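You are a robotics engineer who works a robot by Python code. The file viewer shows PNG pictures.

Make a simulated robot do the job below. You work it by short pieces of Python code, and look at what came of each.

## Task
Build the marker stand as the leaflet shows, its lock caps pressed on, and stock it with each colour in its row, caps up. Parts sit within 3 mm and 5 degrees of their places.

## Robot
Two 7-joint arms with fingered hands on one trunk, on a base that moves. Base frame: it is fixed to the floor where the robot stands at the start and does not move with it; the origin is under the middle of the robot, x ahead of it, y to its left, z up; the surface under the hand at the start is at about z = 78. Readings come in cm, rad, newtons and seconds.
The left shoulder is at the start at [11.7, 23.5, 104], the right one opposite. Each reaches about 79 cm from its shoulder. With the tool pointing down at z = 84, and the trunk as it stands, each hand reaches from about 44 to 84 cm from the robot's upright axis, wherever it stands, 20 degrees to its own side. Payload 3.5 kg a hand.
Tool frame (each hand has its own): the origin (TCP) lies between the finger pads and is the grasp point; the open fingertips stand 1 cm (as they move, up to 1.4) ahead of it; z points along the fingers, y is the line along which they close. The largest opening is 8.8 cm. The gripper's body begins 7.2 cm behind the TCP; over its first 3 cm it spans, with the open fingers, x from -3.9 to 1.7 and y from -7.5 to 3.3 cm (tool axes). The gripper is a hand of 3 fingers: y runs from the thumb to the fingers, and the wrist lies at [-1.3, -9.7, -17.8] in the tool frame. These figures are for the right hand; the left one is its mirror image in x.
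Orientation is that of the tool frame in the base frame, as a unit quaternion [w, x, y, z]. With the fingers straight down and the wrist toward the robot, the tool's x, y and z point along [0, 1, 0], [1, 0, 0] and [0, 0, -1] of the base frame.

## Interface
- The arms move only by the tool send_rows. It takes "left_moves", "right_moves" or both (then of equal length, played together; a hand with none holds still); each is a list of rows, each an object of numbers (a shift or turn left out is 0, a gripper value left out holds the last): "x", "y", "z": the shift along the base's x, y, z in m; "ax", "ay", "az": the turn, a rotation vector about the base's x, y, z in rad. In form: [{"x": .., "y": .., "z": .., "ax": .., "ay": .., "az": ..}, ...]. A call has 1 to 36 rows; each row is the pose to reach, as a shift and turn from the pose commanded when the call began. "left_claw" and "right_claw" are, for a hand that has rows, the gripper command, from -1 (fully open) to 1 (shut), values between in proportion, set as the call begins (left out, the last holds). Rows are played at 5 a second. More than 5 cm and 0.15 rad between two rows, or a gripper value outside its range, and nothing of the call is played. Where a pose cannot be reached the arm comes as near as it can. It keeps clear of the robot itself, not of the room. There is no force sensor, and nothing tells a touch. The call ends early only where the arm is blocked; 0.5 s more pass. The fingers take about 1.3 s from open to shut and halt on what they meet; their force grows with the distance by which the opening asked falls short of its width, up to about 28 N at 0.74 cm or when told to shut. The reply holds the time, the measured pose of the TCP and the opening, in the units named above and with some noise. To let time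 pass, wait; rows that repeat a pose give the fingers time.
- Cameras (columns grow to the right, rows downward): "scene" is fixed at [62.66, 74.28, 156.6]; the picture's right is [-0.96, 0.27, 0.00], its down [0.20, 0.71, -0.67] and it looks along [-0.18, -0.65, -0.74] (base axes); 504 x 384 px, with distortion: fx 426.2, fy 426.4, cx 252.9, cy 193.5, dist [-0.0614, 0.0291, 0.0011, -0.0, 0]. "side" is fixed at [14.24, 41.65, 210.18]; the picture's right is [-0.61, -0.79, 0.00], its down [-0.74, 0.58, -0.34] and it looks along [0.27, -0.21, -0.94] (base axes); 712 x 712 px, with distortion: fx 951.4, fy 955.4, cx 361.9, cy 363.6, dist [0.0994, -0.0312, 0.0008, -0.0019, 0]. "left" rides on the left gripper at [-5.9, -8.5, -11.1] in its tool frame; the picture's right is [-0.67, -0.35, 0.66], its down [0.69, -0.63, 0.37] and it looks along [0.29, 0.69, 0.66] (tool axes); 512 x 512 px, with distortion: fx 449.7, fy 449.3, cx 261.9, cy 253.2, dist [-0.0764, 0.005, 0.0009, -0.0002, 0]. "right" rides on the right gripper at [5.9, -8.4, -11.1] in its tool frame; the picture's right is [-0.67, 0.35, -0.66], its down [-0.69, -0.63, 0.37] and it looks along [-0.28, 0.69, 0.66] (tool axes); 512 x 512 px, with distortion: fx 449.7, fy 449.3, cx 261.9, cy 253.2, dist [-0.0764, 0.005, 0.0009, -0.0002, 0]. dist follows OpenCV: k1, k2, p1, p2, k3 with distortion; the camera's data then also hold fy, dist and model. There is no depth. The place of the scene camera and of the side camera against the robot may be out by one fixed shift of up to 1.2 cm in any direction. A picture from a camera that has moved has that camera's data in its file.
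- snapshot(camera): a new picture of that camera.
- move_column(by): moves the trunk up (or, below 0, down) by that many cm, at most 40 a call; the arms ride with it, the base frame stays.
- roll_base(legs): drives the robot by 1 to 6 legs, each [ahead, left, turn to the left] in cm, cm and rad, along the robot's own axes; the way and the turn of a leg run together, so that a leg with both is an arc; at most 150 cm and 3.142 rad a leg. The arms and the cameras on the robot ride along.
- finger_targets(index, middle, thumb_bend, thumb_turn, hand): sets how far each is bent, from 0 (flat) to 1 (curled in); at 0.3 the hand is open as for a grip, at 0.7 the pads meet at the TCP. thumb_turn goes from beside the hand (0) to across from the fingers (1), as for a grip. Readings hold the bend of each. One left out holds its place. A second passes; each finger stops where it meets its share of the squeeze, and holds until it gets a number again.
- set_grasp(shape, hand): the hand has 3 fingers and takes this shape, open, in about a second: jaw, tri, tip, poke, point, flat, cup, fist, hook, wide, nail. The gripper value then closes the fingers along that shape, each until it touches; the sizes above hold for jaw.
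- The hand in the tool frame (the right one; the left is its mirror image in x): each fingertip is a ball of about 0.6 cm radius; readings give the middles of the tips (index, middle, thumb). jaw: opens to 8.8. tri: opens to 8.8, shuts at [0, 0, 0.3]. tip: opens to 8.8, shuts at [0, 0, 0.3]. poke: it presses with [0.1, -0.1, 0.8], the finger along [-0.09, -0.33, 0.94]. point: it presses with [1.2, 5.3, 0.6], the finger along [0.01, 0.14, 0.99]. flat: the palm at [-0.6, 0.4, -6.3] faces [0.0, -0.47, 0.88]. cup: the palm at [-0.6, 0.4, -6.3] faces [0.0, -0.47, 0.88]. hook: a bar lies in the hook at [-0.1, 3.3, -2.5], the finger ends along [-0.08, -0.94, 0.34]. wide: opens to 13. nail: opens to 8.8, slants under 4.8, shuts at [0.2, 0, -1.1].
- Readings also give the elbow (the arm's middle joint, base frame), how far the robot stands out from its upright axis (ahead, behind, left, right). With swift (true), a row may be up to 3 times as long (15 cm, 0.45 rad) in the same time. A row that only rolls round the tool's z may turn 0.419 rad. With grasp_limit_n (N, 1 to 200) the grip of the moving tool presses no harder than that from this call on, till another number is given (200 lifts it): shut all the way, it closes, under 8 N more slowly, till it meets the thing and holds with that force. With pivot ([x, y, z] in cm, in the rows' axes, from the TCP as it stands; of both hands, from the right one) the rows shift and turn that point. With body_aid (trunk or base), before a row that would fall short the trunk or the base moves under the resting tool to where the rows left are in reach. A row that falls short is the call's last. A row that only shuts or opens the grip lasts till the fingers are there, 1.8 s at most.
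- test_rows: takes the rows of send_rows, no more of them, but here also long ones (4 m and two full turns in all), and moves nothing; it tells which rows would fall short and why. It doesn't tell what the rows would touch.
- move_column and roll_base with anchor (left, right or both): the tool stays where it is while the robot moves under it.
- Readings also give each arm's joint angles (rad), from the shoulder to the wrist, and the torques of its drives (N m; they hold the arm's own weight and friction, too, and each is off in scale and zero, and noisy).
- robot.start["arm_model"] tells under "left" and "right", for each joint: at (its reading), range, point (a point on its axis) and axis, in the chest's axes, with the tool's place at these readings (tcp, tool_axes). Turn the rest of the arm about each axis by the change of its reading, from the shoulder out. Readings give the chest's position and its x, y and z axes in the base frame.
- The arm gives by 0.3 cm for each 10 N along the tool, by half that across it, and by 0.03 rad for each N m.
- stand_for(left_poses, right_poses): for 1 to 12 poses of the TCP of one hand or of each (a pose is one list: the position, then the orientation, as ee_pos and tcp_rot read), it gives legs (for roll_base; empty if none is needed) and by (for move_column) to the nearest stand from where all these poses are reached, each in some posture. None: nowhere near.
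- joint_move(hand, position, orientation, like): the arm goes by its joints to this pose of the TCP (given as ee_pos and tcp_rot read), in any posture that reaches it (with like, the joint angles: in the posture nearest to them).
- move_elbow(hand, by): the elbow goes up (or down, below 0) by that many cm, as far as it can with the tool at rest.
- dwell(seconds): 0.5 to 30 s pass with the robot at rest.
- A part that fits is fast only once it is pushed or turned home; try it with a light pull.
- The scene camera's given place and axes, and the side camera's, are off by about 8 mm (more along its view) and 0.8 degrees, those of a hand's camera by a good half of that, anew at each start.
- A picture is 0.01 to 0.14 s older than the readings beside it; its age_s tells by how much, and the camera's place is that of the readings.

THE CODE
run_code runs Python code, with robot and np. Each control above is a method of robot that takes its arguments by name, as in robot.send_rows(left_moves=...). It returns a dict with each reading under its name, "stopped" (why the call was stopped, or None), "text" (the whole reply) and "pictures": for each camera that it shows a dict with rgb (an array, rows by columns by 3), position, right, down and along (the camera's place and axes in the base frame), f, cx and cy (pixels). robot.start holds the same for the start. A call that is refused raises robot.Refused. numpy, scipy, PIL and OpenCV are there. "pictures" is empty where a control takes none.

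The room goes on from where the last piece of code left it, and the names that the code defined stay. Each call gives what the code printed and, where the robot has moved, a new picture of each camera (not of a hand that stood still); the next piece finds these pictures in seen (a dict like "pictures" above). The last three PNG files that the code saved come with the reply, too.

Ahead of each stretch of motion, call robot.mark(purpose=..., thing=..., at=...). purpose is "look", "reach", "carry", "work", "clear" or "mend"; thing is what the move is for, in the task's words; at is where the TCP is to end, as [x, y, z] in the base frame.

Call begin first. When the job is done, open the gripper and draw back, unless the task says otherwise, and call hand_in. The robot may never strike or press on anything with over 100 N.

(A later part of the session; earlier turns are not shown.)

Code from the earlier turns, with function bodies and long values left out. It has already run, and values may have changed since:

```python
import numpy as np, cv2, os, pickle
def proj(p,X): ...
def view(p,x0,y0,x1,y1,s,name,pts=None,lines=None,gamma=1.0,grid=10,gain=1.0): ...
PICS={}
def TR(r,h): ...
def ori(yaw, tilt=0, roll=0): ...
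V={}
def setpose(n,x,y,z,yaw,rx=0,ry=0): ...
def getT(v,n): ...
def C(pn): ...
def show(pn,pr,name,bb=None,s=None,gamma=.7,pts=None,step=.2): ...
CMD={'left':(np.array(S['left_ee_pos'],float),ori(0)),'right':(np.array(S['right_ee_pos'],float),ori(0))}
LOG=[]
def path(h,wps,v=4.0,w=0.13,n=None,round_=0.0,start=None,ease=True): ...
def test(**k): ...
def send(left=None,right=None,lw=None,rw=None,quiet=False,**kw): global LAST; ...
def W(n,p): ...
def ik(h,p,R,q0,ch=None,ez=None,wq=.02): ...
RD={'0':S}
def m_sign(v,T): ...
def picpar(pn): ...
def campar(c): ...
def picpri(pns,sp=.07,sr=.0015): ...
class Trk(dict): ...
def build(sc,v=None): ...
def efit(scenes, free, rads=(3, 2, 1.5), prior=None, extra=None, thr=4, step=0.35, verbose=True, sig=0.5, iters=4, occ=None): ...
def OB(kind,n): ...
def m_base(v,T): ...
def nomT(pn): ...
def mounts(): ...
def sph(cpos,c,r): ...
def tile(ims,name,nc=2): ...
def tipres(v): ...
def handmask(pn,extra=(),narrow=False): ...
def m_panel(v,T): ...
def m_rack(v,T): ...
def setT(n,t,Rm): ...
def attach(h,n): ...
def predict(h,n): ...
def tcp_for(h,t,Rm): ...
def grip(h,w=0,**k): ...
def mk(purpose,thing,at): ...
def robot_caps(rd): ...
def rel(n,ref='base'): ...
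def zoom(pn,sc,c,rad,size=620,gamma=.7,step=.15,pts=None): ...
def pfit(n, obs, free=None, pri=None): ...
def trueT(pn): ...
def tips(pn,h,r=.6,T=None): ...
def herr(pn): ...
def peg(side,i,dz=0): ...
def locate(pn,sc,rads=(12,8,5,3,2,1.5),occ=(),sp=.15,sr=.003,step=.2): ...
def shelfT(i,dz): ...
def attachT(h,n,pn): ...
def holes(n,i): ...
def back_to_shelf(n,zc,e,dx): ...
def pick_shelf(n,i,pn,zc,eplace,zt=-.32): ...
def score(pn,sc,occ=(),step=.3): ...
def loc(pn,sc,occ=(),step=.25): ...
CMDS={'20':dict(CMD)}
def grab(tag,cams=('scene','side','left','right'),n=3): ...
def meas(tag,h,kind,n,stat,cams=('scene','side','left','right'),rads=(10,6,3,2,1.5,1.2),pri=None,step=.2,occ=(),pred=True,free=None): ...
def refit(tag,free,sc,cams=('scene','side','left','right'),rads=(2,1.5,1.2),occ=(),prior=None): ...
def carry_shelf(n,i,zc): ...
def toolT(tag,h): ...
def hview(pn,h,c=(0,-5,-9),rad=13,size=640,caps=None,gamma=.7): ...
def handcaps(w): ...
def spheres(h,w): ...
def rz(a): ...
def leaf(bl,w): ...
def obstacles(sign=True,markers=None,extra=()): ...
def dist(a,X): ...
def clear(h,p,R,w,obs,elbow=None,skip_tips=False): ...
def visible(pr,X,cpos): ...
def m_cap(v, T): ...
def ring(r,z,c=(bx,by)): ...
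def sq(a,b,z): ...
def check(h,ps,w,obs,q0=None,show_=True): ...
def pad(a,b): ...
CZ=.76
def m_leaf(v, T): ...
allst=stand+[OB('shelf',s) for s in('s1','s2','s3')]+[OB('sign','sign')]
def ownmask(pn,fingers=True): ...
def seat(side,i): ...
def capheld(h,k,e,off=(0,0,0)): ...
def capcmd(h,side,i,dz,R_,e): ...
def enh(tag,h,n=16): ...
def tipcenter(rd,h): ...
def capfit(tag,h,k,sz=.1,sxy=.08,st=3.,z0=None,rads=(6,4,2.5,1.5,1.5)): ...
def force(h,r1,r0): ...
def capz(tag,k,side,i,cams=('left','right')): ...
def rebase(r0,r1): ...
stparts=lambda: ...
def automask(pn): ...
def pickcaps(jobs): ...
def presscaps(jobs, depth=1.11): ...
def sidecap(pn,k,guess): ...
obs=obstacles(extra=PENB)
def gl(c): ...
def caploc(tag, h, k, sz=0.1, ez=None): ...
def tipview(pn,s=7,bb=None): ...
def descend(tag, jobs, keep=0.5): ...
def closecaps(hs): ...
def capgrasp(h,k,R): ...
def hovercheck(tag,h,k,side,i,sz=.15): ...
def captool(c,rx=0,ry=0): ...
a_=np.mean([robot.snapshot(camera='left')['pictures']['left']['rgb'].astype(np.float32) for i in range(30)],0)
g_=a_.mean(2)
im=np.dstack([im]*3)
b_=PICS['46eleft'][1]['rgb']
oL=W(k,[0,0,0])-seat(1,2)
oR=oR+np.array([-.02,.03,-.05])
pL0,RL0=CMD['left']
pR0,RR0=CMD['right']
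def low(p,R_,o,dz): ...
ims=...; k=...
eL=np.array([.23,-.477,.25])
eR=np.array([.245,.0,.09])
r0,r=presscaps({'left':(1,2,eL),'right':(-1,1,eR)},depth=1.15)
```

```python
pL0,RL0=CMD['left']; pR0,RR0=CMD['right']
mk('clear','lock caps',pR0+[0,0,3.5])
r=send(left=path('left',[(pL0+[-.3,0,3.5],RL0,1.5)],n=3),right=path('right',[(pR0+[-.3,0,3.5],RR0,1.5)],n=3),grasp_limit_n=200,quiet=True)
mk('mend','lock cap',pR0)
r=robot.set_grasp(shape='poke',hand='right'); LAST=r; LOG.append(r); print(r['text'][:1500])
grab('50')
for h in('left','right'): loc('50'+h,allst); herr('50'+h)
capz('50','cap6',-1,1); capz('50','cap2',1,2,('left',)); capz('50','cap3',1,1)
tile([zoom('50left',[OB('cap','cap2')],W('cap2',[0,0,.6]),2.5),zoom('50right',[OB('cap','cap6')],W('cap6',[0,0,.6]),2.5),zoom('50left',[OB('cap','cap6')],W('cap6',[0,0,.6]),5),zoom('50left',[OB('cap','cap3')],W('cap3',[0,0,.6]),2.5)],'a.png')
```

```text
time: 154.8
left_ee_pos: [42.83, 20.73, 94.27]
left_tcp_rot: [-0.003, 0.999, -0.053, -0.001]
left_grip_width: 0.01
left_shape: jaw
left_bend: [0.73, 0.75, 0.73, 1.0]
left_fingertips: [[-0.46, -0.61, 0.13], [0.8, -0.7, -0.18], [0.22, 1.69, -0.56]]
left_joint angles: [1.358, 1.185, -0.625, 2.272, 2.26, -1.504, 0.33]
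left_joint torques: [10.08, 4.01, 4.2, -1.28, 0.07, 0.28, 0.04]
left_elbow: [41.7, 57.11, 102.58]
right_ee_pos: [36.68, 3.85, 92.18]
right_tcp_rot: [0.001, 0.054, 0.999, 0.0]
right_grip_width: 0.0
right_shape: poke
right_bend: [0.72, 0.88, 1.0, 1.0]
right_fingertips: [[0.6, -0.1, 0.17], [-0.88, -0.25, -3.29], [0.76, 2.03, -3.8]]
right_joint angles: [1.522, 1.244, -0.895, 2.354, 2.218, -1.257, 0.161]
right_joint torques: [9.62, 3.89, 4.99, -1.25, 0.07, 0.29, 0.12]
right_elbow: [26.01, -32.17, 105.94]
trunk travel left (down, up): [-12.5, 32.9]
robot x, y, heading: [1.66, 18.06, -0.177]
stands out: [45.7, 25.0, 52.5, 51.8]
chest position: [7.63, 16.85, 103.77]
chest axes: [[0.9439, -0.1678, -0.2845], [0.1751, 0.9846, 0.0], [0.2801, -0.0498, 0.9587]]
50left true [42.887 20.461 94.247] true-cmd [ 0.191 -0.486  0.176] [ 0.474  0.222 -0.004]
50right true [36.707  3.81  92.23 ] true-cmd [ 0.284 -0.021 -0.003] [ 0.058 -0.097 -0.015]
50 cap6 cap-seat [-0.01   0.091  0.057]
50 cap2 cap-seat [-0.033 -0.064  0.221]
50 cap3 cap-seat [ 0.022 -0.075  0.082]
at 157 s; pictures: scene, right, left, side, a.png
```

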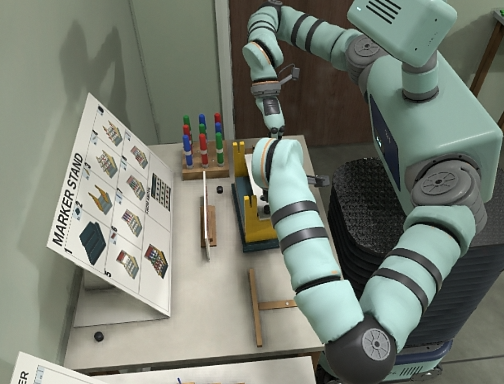

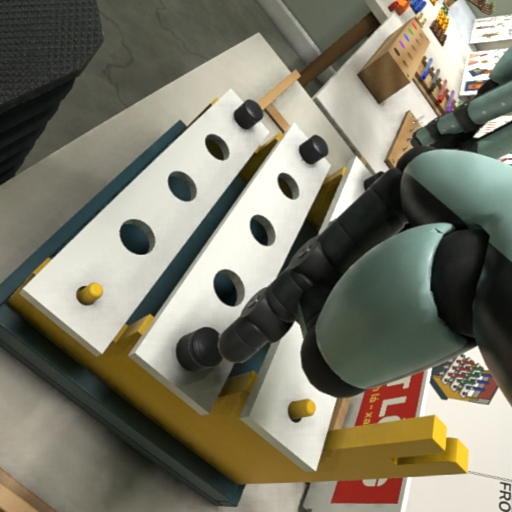

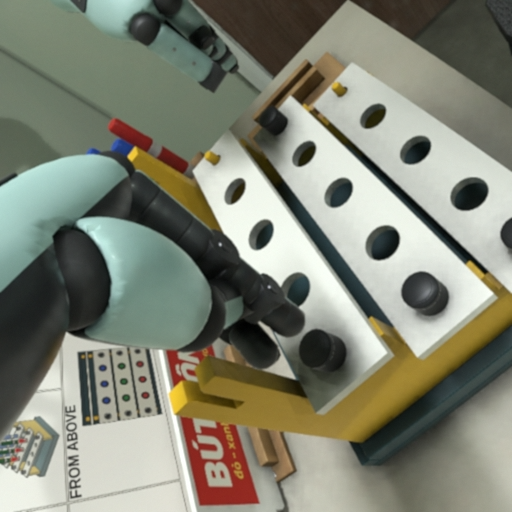

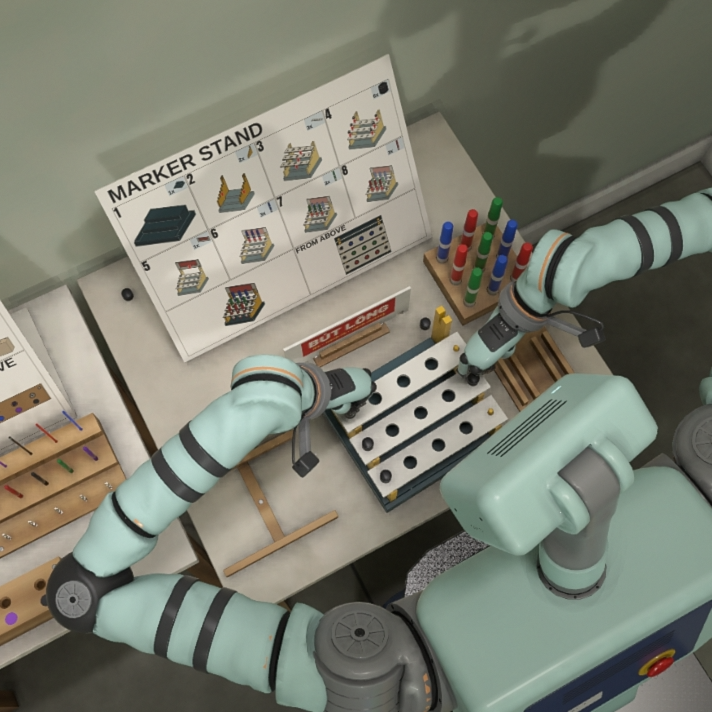

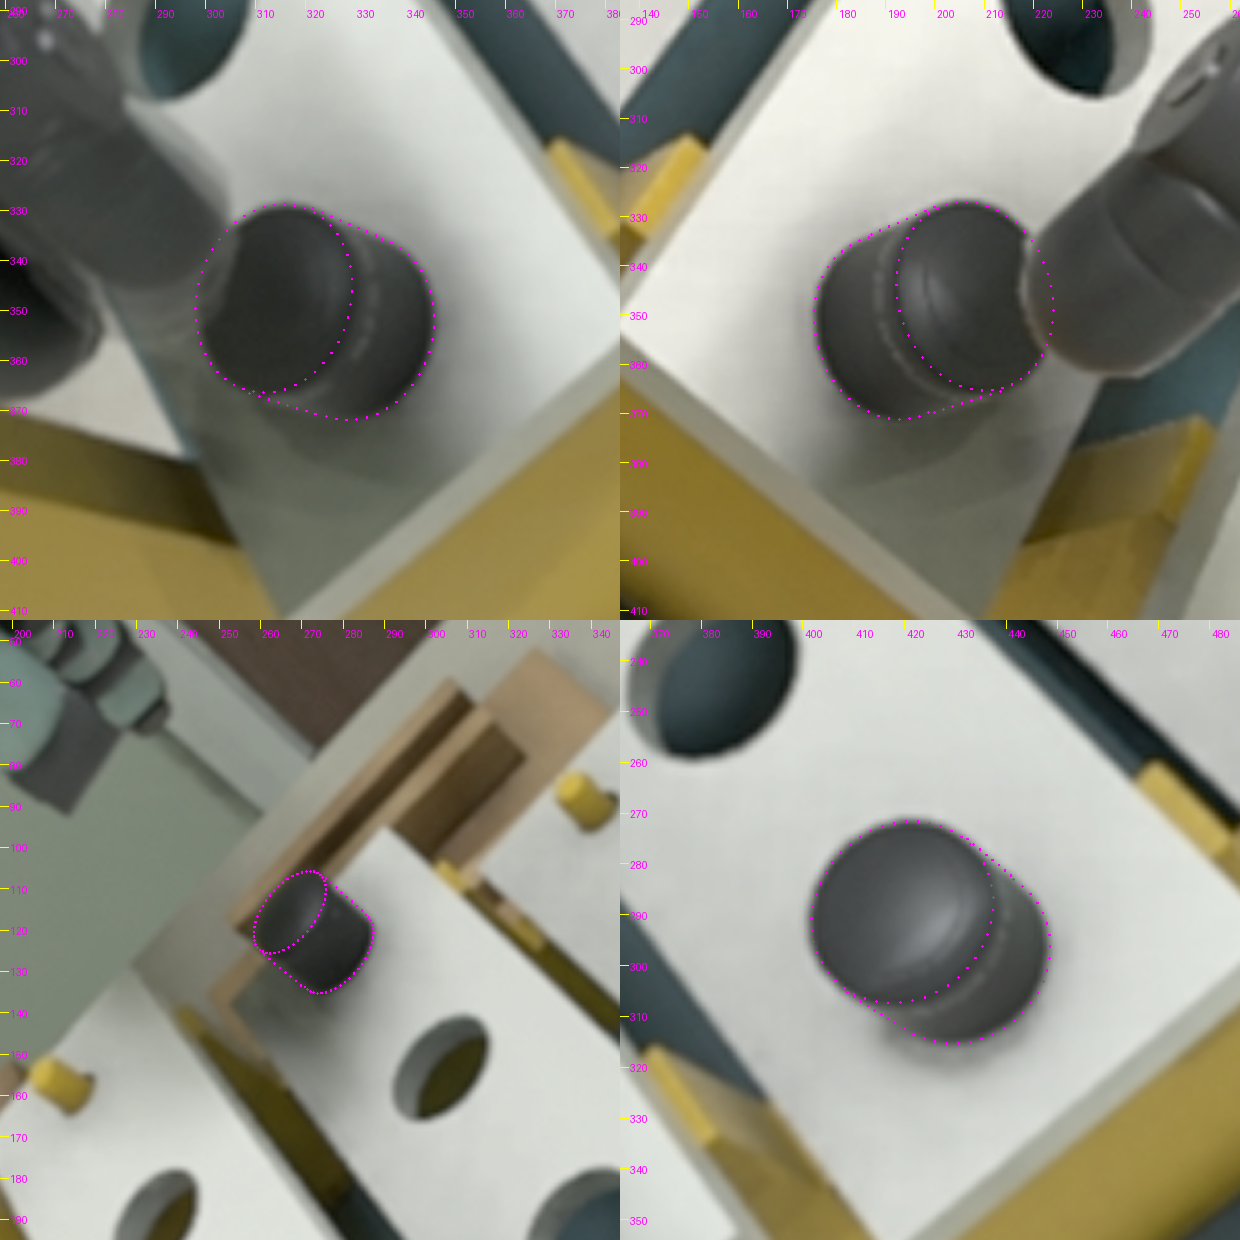

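```python
setpose('cap6',*seat(-1,1),0); setpose('cap2',*seat(1,2),0); setpose('cap3',*seat(1,1),0)
q=np.array(RD['46']['left_joint angles'])
for y in(-55,-45,-40,-35,-25):
    for tl in(0,-6,-12):
        R_=ori(y,tl); g=capgrasp('left','cap1',R_); x,e,pts=ik('left',g,R_,q,wq=.05); x2,e2,_=ik('left',g+[0,0,3],R_,q,wq=.05)
        print(y,tl,clear('left',g,R_,2.7,obs,elbow=pts[3]),clear('left',g+[0,0,3],R_,2.7,obs,elbow=pts[3]),'%.2f %.2f'%(e,e2),x, R_.apply([0,0,1]))
tile([view(C('45left'),0,0,512,512,1.3,None,gamma=.6,grid=50),zoom('50scene',[OB('cap','cap1')],W('cap1',[0,0,.6]),20),zoom('50side',[OB('cap','cap1')],W('cap1',[0,0,.6]),15)],'a.png')
```

```text
-55 0 (1.29, 'nleaflet', 12) (1.96, 'nleaflet', 12) 0.14 0.00 [ 1.58   0.617 -0.657  0.196  1.939 -1.34  -0.687] [ 0.  0. -1.]
-55 -6 (0.36, 'nleaflet', 12) (1.27, 'nleaflet', 12) 0.00 0.00 [ 1.42   0.685 -0.453  0.472  1.831 -1.321 -0.613] [ 0.06  -0.086 -0.995]
-55 -12 (-0.37, 'nleaflet', 12) (0.76, 'nleaflet', 12) 0.00 0.00 [ 1.326  0.717 -0.396  0.595  1.872 -1.259 -0.645] [ 0.119 -0.17  -0.978]
-45 0 (2.72, 'wall', 4) (2.72, 'wall', 4) 0.00 0.00 [ 1.416  0.717 -0.59   0.603  1.716 -1.272 -0.286] [ 0.  0. -1.]
-45 -6 (2.23, 'nleaflet', 12) (2.99, 'wall', 4) 0.00 0.00 [ 1.321  0.77  -0.555  0.75   1.729 -1.172 -0.301] [ 0.074 -0.074 -0.995]
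-45 -12 (0.7, 'refills', 99) (1.33, 'penblock', 99) 0.00 0.00 [ 1.236  0.797 -0.503  0.848  1.741 -1.073 -0.352] [ 0.147 -0.147 -0.978]
-40 0 (2.63, 'wall', 4) (2.63, 'wall', 4) 0.00 0.00 [ 1.388  0.751 -0.634  0.7    1.667 -1.225 -0.136] [ 0.  0. -1.]
-40 -6 (2.51, 'refills', 99) (2.78, 'penblock', 99) 0.00 0.00 [ 1.299  0.803 -0.605  0.839  1.662 -1.111 -0.15 ] [ 0.08  -0.067 -0.995]
-40 -12 (0.84, 'penblock', 99) (0.84, 'penblock', 99) 0.00 0.00 [ 1.218  0.834 -0.564  0.936  1.656 -0.993 -0.194] [ 0.159 -0.134 -0.978]
-35 0 (2.34, 'leaflet', 14) (2.57, 'wall', 4) 0.00 0.00 [ 1.372  0.777 -0.676  0.776  1.61  -1.188  0.012] [ 0.  0. -1.]
-35 -6 (2.45, 'penblock', 99) (2.45, 'penblock', 99) 0.00 0.00 [ 1.288  0.831 -0.655  0.911  1.585 -1.062  0.008] [ 0.086 -0.06  -0.995]
-35 -12 (0.76, 'penblock', 99) (0.76, 'penblock', 99) 0.00 0.00 [ 1.211  0.867 -0.627  1.01   1.557 -0.931 -0.02 ] [ 0.17  -0.119 -0.978]
-25 0 (1.76, 'leaflet', 14) (2.1, 'leaflet', 11) 0.00 0.00 [ 1.359  0.814 -0.747  0.887  1.484 -1.15   0.312] [ 0.  0. -1.]
-25 -6 (2.25, 'leaflet', 14) (2.33, 'penblock', 99) 0.00 0.00 [ 1.283  0.868 -0.735  1.02   1.41  -1.021  0.342] [ 0.095 -0.044 -0.995]
-25 -12 (0.95, 'penblock', 99) (0.95, 'penblock', 99) 0.00 0.00 [ 1.212  0.905 -0.715  1.121  1.32  -0.888  0.365] [ 0.188 -0.088 -0.978]
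at 157 s; pictures: a.png
```

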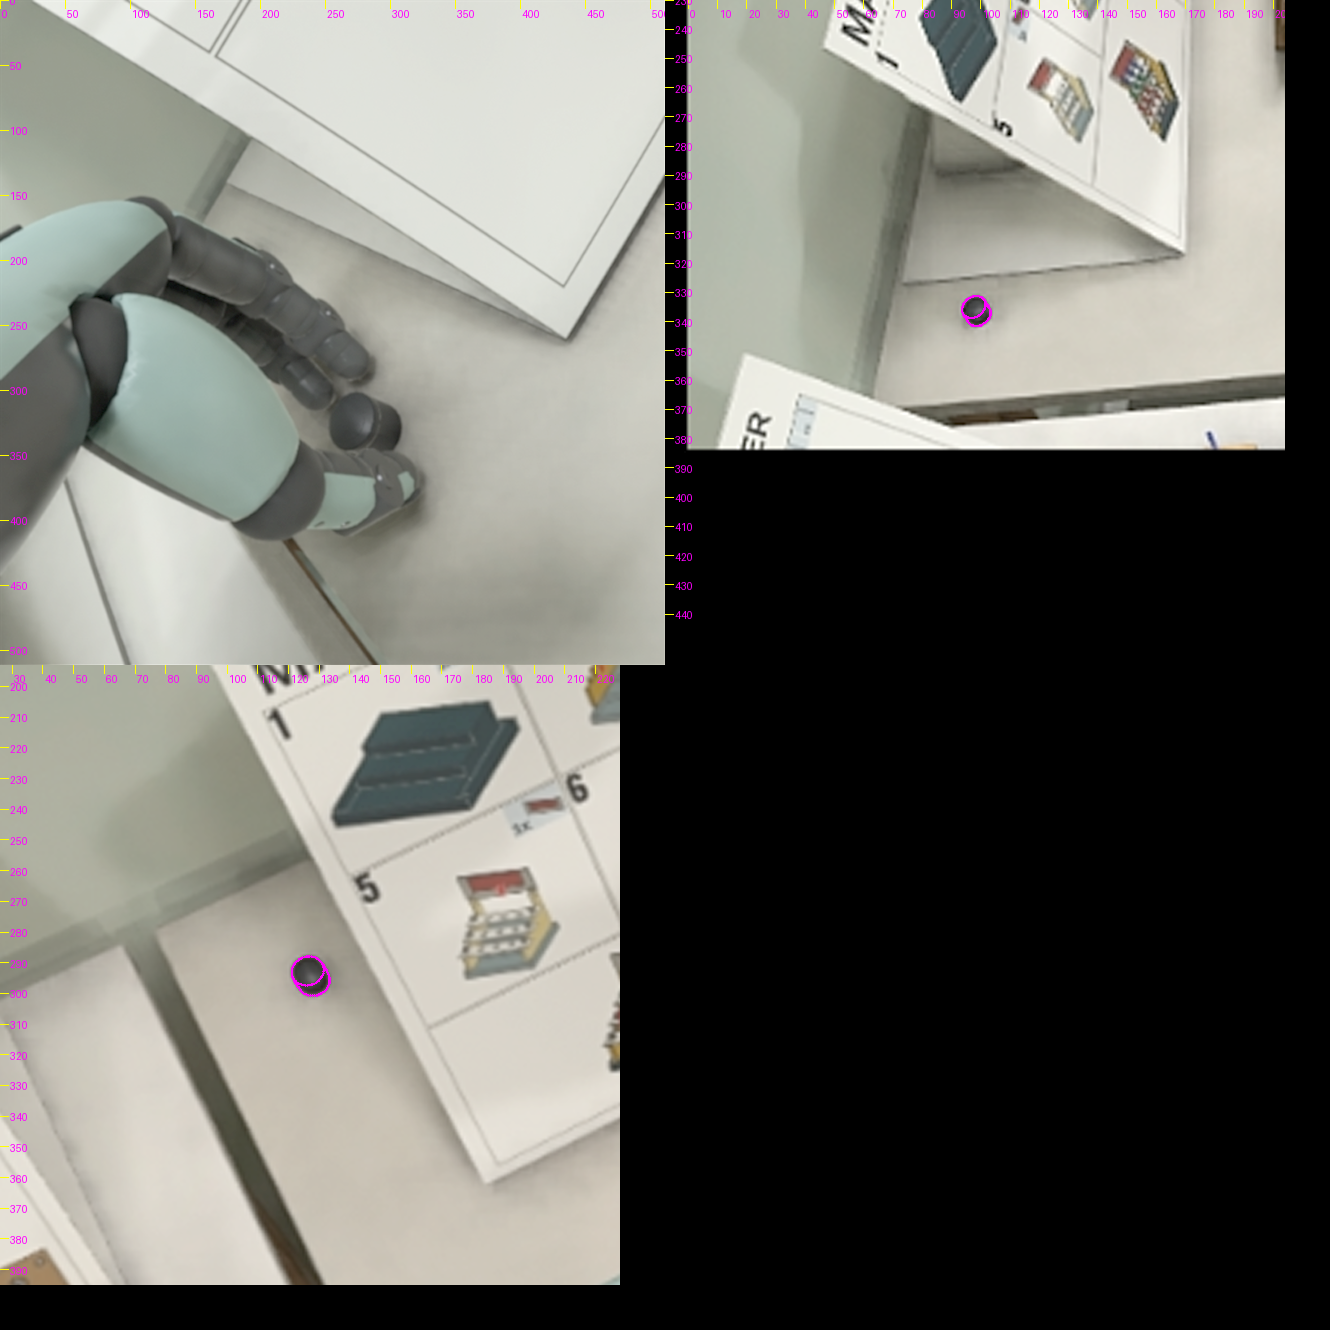

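```python
RL=ori(-38); gL=capgrasp('left','cap1',RL)-np.array([.05,-.4,.12])
pL0,RL0=CMD['left']
wl=[(pL0+[0,5,.8],RL0,3.),(np.array([48,32,93.5]),ori(-72)),(np.array([60,37,89.]),ori(-45)),(np.array([72,37.3,85.]),ori(-34)),(gL+[-1.2,.9,3.6],RL,3.),(gL+[0,0,2.2],RL,1.5)]
psL=path('left',wl,n=17,round_=.8)
check('left',psL,3.,obs); print([clear('left',p,R,3.,obs) for p,R in psL]); test(left=psL);
```

```text
left rows 17 min clearance (1.59, 'p1', 3, 0) ik err 0.00 margin 0.23 q [ 1.402  0.796 -0.664  0.766  1.675 -1.249 -0.041] elbow [45.932 46.949 97.587]
[(1.59, 'p1', 3), (2.01, 'p1', 3), (3.18, 'p1', 4), (4.92, 'p1', 4), (6.94, 'p1', 4), (8.95, 'p1', 2), (11.3, 'sign', 0), (11.81, 'sign', 0), (9.1, 'leaflet', 3), (6.06, 'leaflet', 3), (3.45, 'leaflet', 0), (2.62, 'leaflet', 2), (2.82, 'leaflet', 2), (2.85, 'leaflet', 9), (3.27, 'leaflet', 9), (3.13, 'wall', 4), (2.65, 'wall', 4)]
every row is in reach
left fingertips at the last pose, as now bent (base frame): [[80.1, 33.0, 81.4], [80.8, 34.1, 81.6], [82.2, 32.2, 82.0]]
at 159 s; pictures: scene, side
```

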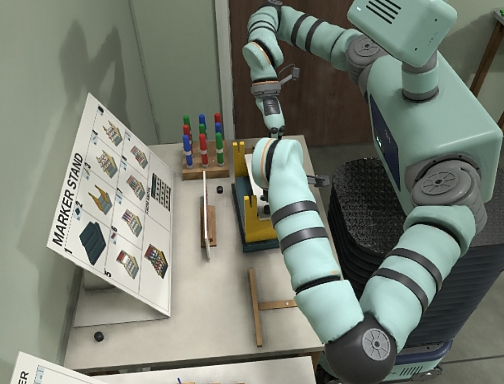

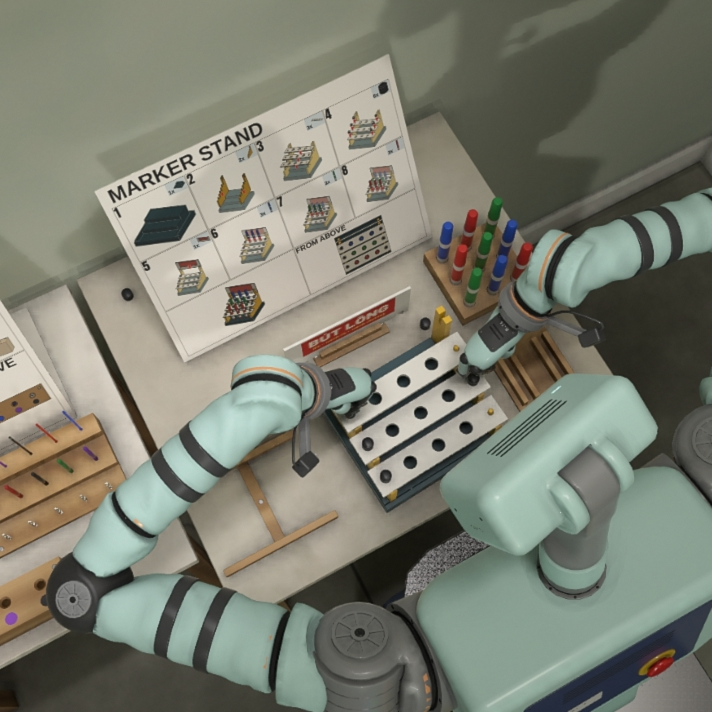

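```python
PK=np.array([.45,-.05,.77])
def pokecmd(side,i,R_,e,dz): return seat(side,i)+[0,0,1.25+dz]-R_.apply(PK)-e
eR=np.array([.25,0,.08]); RRp=CMD['right'][1]
pR=pokecmd(-1,1,RRp,eR,.25)
psR=[CMD['right']]*12+path('right',[(pR+[0,0,1.],RRp,1.),(pR,RRp,.7)],n=5)
mk('reach','lock cap',psL[-1][0])
r0=send(left=psL,right=psR,lw=2.8)
grab('51')
mk('work','lock cap',pR-[0,0,1.1])
r=send(right=path('right',[(pR-[0,0,.95],RRp,.4)],n=3)); print(force('right',r,r0),r['right_bend'])
grab('52',('right',),n=1)
eL=caploc('51','left','cap1')
tile([view(C('51right'),170,230,330,400,3.8,None,gamma=.6,grid=50),view(C('52right'),170,230,330,400,3.8,None,gamma=.6,grid=50),zoom('51left',[OB('cap','cap1')],W('cap1',[0,0,.6]),2.5)],'a.png')
```

```text
left t=164.0 [80.81 33.08 81.5 ] err [ 0.127 -0.195  0.226] [0.11 0.31 0.21] w 2.65 tips [[-0.48, 1.94, 0.42], [0.95, 1.99, 0.43], [0.05, -2.03, 0.25]] 
   q [1.407, 0.803, -0.679, 0.791, 1.674, -1.253, -0.007] tq [16.07, 6.58, 3.06, 1.74, 0.16, 0.26, 0.05] elb [45.81, 47.35, 97.88]
right t=164.0 [37.67  3.97 89.84] err [ 0.287  0.03  -0.023] [-0.12 -0.11  0.07] w 0.0 tips [[0.47, -1.33, -0.27], [-0.96, -0.59, -3.1], [0.49, 1.58, -3.88]] 
   q [1.47, 1.211, -0.925, 2.33, 2.14, -1.239, 0.131] tq [9.81, 4.16, 5.26, -0.74, 0.13, 0.26, 0.1] elb [26.31, -32.08, 104.51]
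right t=165.1 [37.65  3.97 88.85] err [ 0.267  0.03  -0.063] [-0.12 -0.11  0.07] w 0.0 tips [[0.47, -1.33, -0.27], [-0.96, -0.59, -3.1], [0.49, 1.58, -3.88]] 
   q [1.447, 1.203, -0.935, 2.334, 2.105, -1.229, 0.127] tq [9.56, 3.7, 5.18, -0.88, 0.21, 0.2, 0.05] elb [26.26, -31.98, 104.06]
[ 0.1 -0.1  0.6] [0.76, 0.88, 1.0, 1.0]
cap1.x 80.835±0.042; cap1.y 33.235±0.008; cap1.z 78.314±0.055
{'51left': (179, 0.11)}
left score 23.631141763477288 cap moved [0.062 0.391 0.029] cap in tool [0.112 0.02  2.338] e [ 0.077 -0.118  0.137]
at 165 s; pictures: scene, right, left, side, a.png
```

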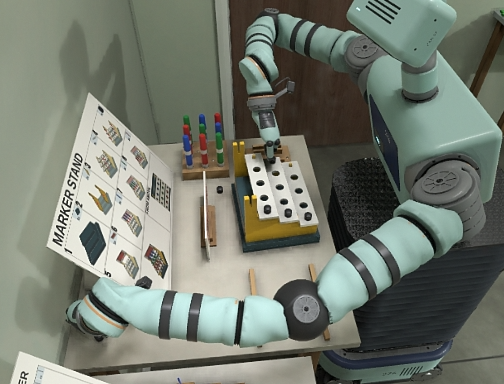

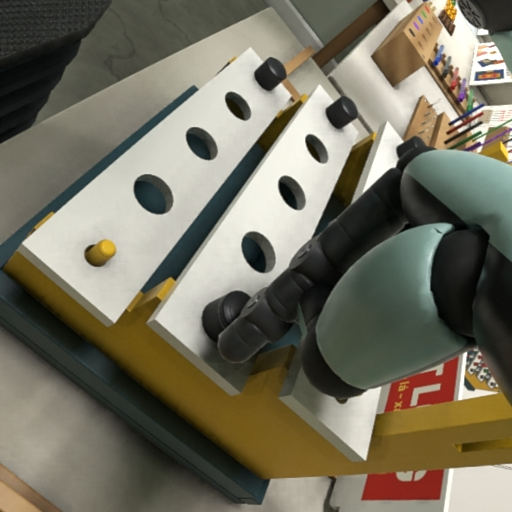

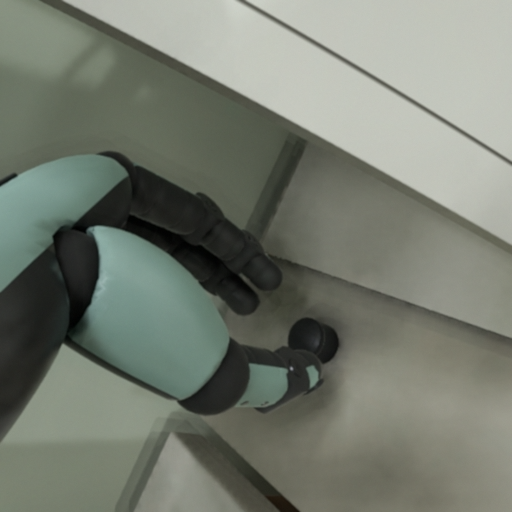

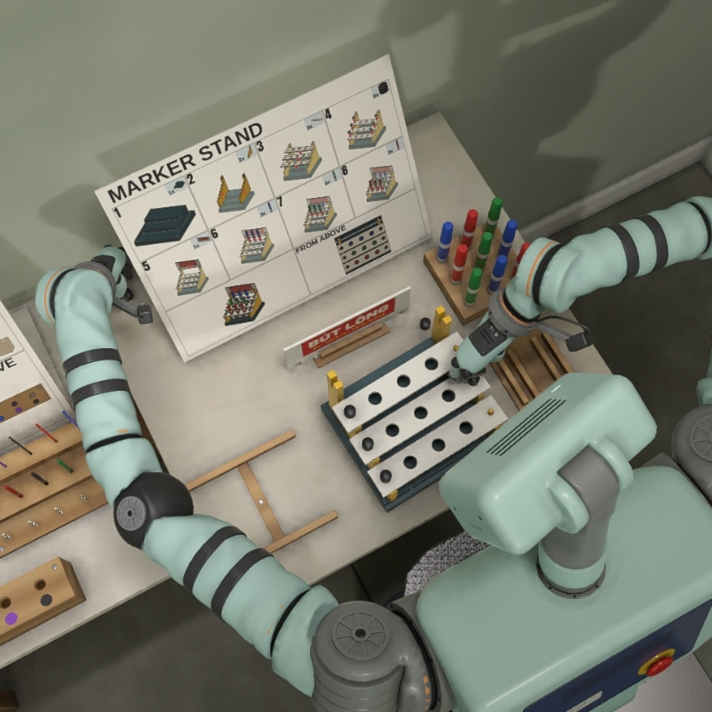

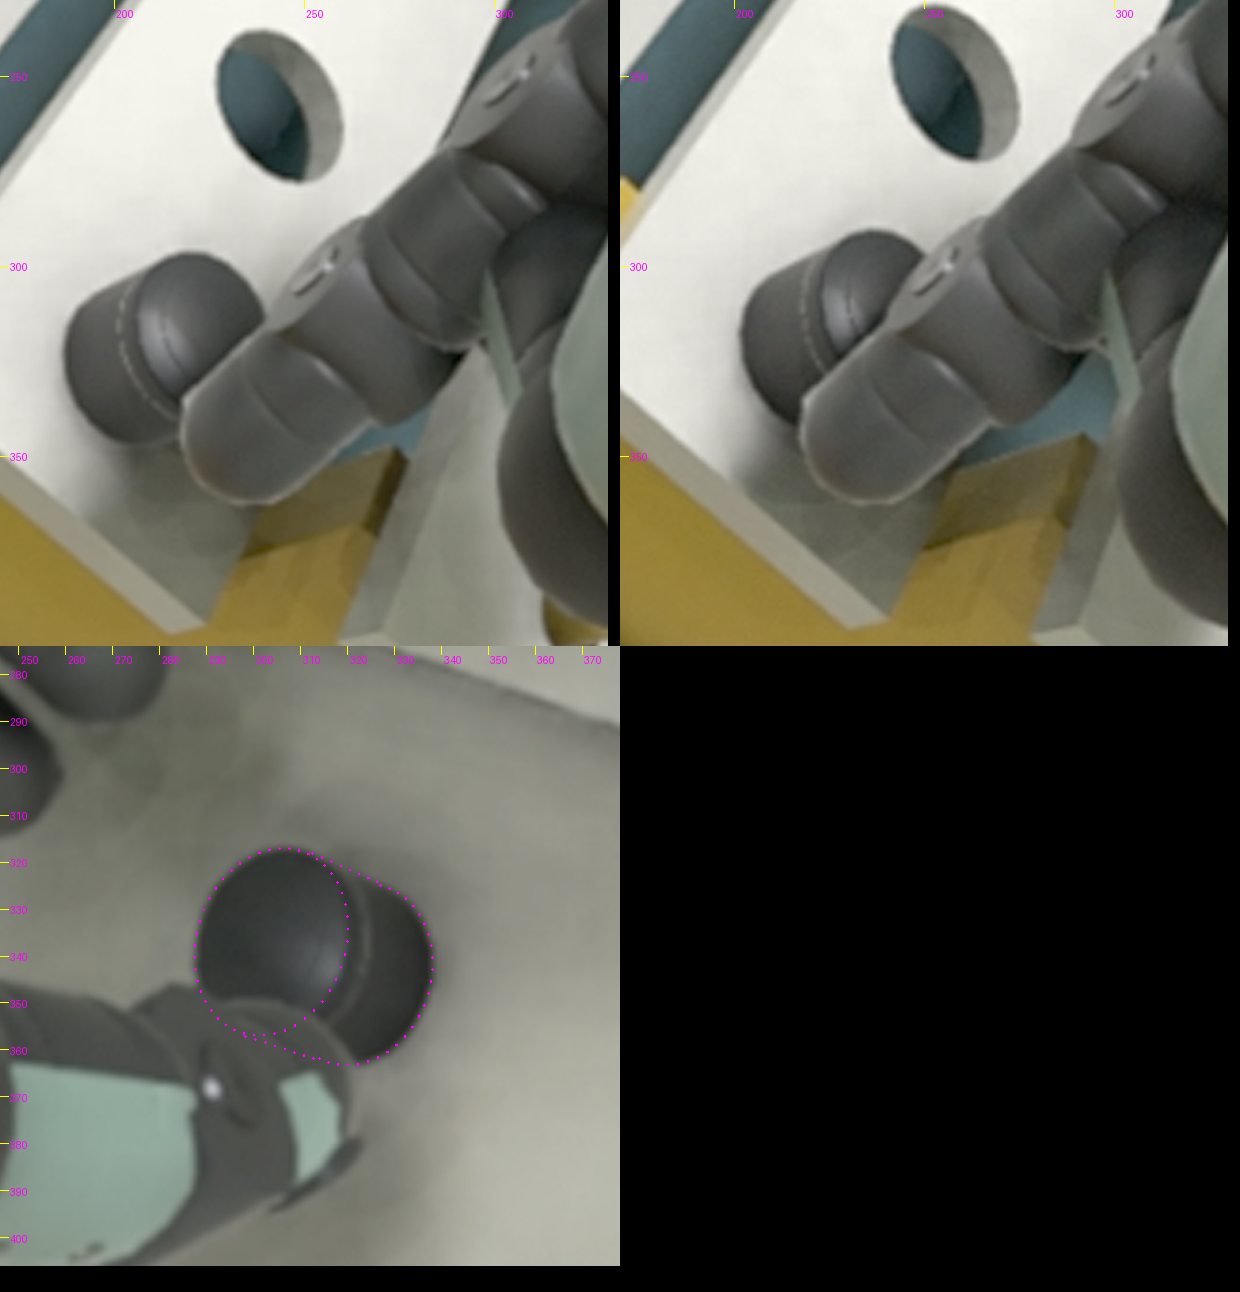

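```python
def capgrasp(h,k,R): return W(k,[0,0,CZ])-R.apply([-.03 if h=='left' else .03,.0,.12])
h='left'; k='cap1'; R_=CMD[h][1]; t,_=trueT('51'+h); rd=TR(RD['51'],h)[0]; tgL=capgrasp(h,k,R_)+(rd-t)
g=tgL-(rd-CMDS['51'][h][0])*[.9,.9,1]; setT(k+'_0',*getT(V,k))
mk('reach','lock cap',g)
r=send(left=path(h,[(g+[0,0,1.3],R_,1.),(g,R_,.8)],n=4),right=path('right',[(pR+[0,0,.3],RRp,1.)],n=2)+[(pR+[0,0,.3],RRp)]*2,quiet=True)
print('off target',R_.inv().apply(TR(r,h)[0]-tgL),force(h,r,RD['51']))
r=robot.send_rows(right_moves=[{'x':0}],right_claw=-1); LAST=r; LOG.append(r); print(r['right_bend'],r['right_fingertips'],r['right_shape'],r['time'])
grab('53',('left','right'))
setT('tmpc',*getT(V,k)); caploc('53',h,'tmpc',ez=(trueT('51'+h)[0]-TR(RD['51'],h)[0]+TR(LAST,h)[0]-CMD[h][0])[2])
loc('53right',allst); eR=herr('53right')
tile([zoom('53'+h,[OB('cap','tmpc')],W('tmpc',[0,0,.6]),2.5,gamma=.5),tipview('53right',5)],'a.png')
```

```text
off target [-0.082  0.11   0.032] [-0.3 -0.   0.4]
[0.76, 0.88, 1.0, 1.0] [[0.47, -1.33, -0.27], [-0.97, -0.7, -3.11], [0.49, 1.58, -3.88]] poke 167.1
tmpc.x 80.779±0.045; tmpc.y 33.162±0.007; tmpc.z 78.221±0.053
{'53left': (183, 0.16)}
left score 18.875612361836197 cap moved [-0.055 -0.074 -0.092] cap in tool [-0.081 -0.064  0.192] e [ 0.091 -0.172  0.117]
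53right true [37.722  3.908 90.246] true-cmd [ 0.338 -0.032  0.083] [ 0.033 -0.045 -0.057]
at 167 s; pictures: scene, right, left, side, a.png
```

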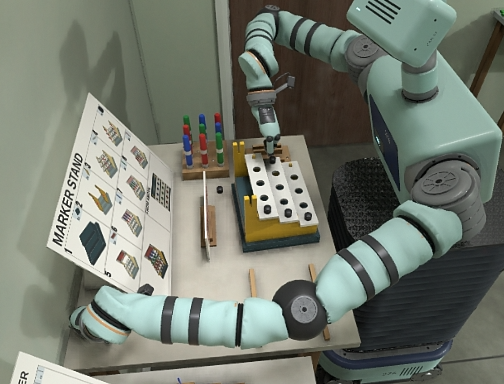

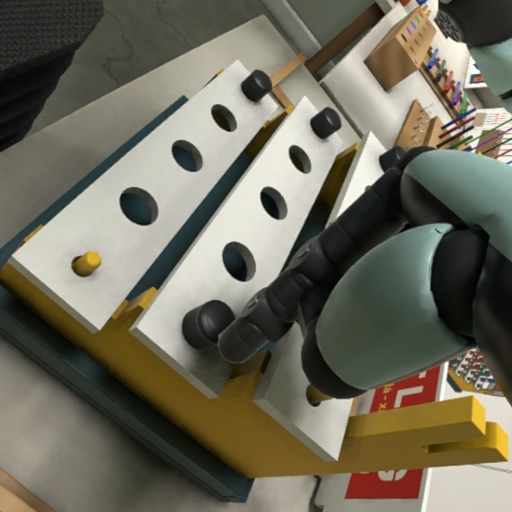

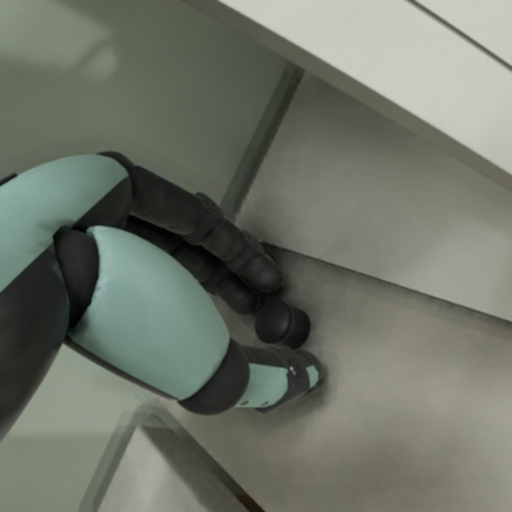

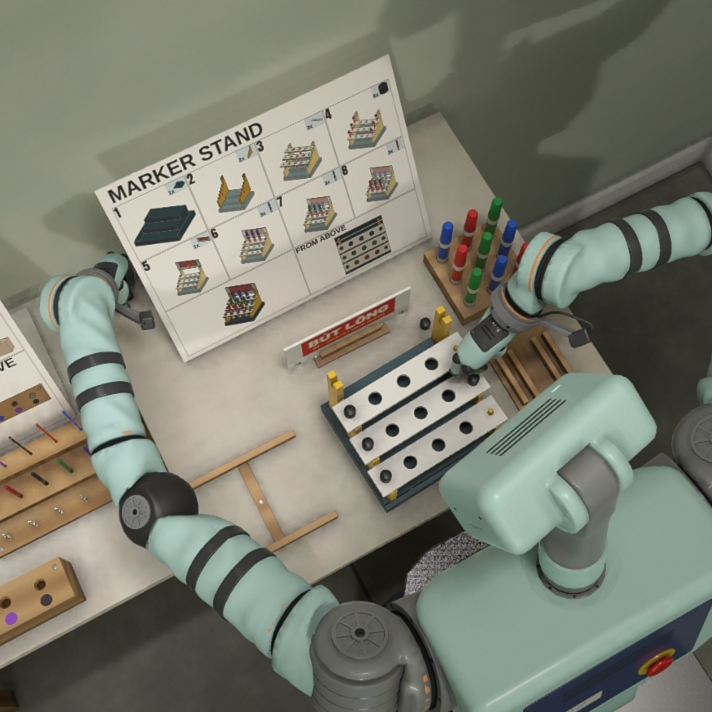

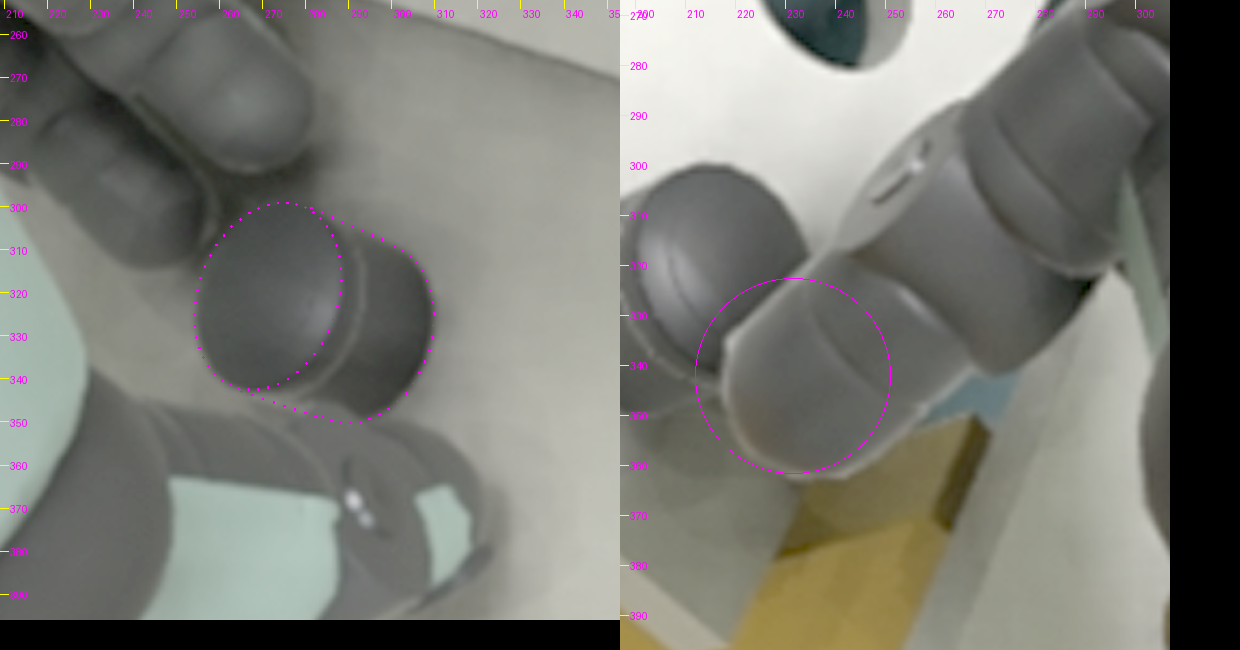

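```python
print(RD['53']['left_bend'],RD['53']['left_fingertips'])
mk('work','lock cap',pR)
r=robot.finger_targets(index=RD['53']['left_bend'][0],hand='right'); LAST=r; LOG.append(r); print(r['right_bend'],r['right_fingertips'],r['right_shape'],r['time'])
grab('54',('right',))
for k1,k2 in zip(picpar('54right'),picpar('53right')): V[k1]=V[k2]
tile([tipview('54right',5,[190,220,330,360])],'a.png',1)
```

```text
[0.57, 0.57, 0.58, 1.0] [[-0.48, 1.94, 0.42], [0.95, 1.99, 0.43], [0.05, -2.03, 0.25]]
[0.81, 0.88, 1.0, 1.0] [[0.26, -2.19, -1.0], [-1.0, -0.62, -3.1], [0.49, 1.58, -3.88]] fingers 168.4
at 168 s; pictures: scene, right, side, a.png
```

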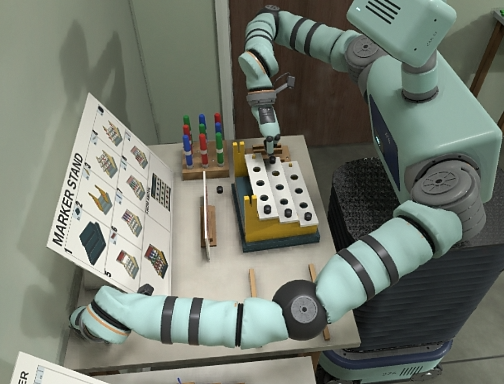

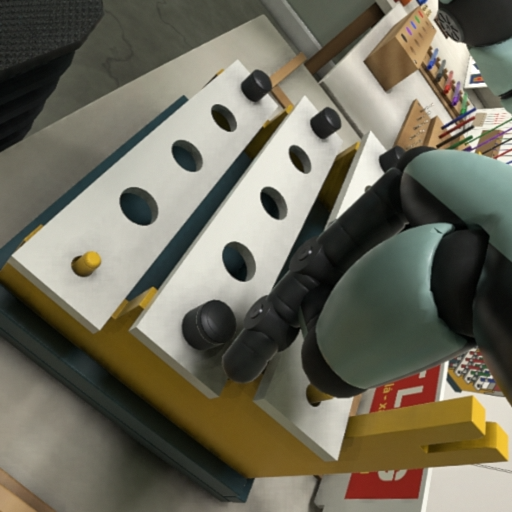

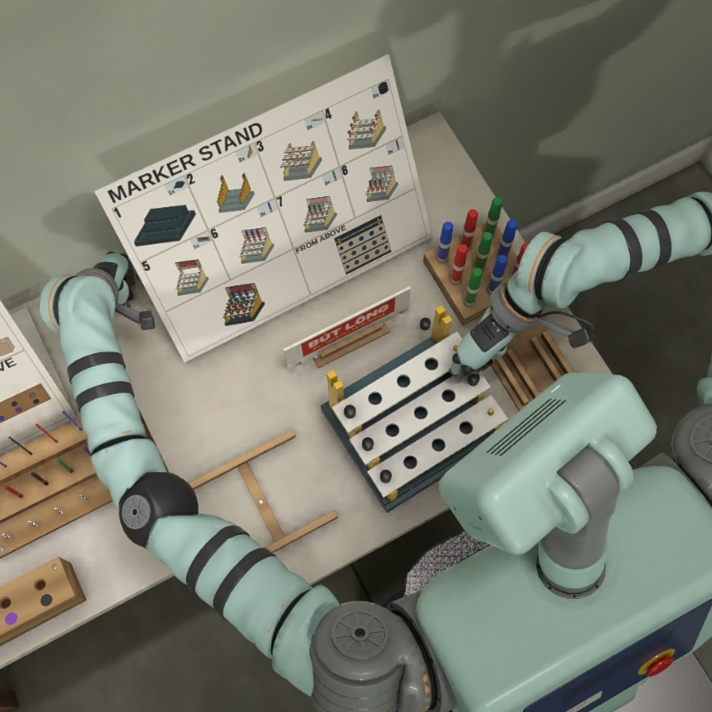

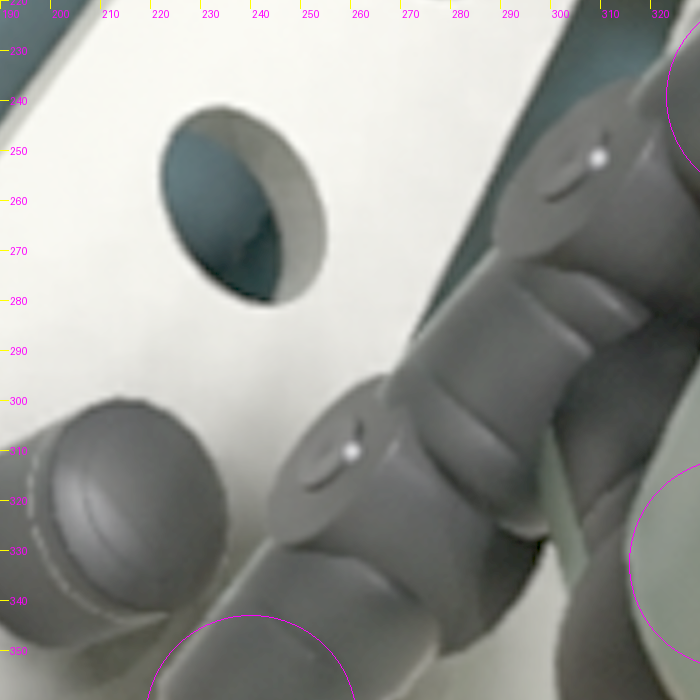

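```python
mk('mend','lock cap',CMD['right'][0])
r=robot.set_grasp(shape='jaw',hand='right'); LAST=r; LOG.append(r); print(r['right_bend'],r['right_fingertips'],r['right_shape'],r['time'])
mk('reach','lock cap',CMD['left'][0])
r=closecaps(['left']); print(r['right_bend'],r['right_fingertips'])
grab('55',('left','right'))
for k1,k2 in zip(picpar('55left'),picpar('53left')): V[k1]=V[k2]
enh('55','left'); ims=capfit('55','left','cap1',sz=.08,sxy=.2,st=2,z0=.1); tile(ims,'a.png')
```

```text
[0.34, 0.34, 0.33, 1.0] [[0.45, 4.46, 0.39], [-0.99, 4.63, 0.41], [-0.26, -4.09, 0.38]] jaw 169.3
left t=170.9 [80.94 33.06 79.25] err [ 0.151 -0.298  0.194] [0.11 0.31 0.21] w 0.76 tips [[-0.61, 1.01, 0.4], [1.04, 1.03, 0.36], [-0.06, -1.06, 0.22]] 
   q [1.386, 0.777, -0.674, 0.75, 1.658, -1.211, -0.058] tq [16.19, 6.48, 3.19, 1.59, 0.13, 0.28, 0.05] elb [45.71, 46.79, 97.17]
left tip centre [0.226 0.124 1.218]
[0.31, 0.3, 0.34, 0.97] [[0.51, 4.82, 0.33], [-0.88, 5.04, 0.26], [0.01, -4.99, 0.11]]
cap1.x 80.931±0.066; cap1.y 33.323±0.018; cap1.z 78.239±0.068; cap1.rx 1.663±1.027; cap1.ry -2.221±0.967
{'55eleft': (139, 0.29)}
tips centre [0.226 0.124 1.218] cap centre in tool [ 0.106 -0.049  0.171]
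at 175 s; pictures: scene, right, left, side, a.png
```

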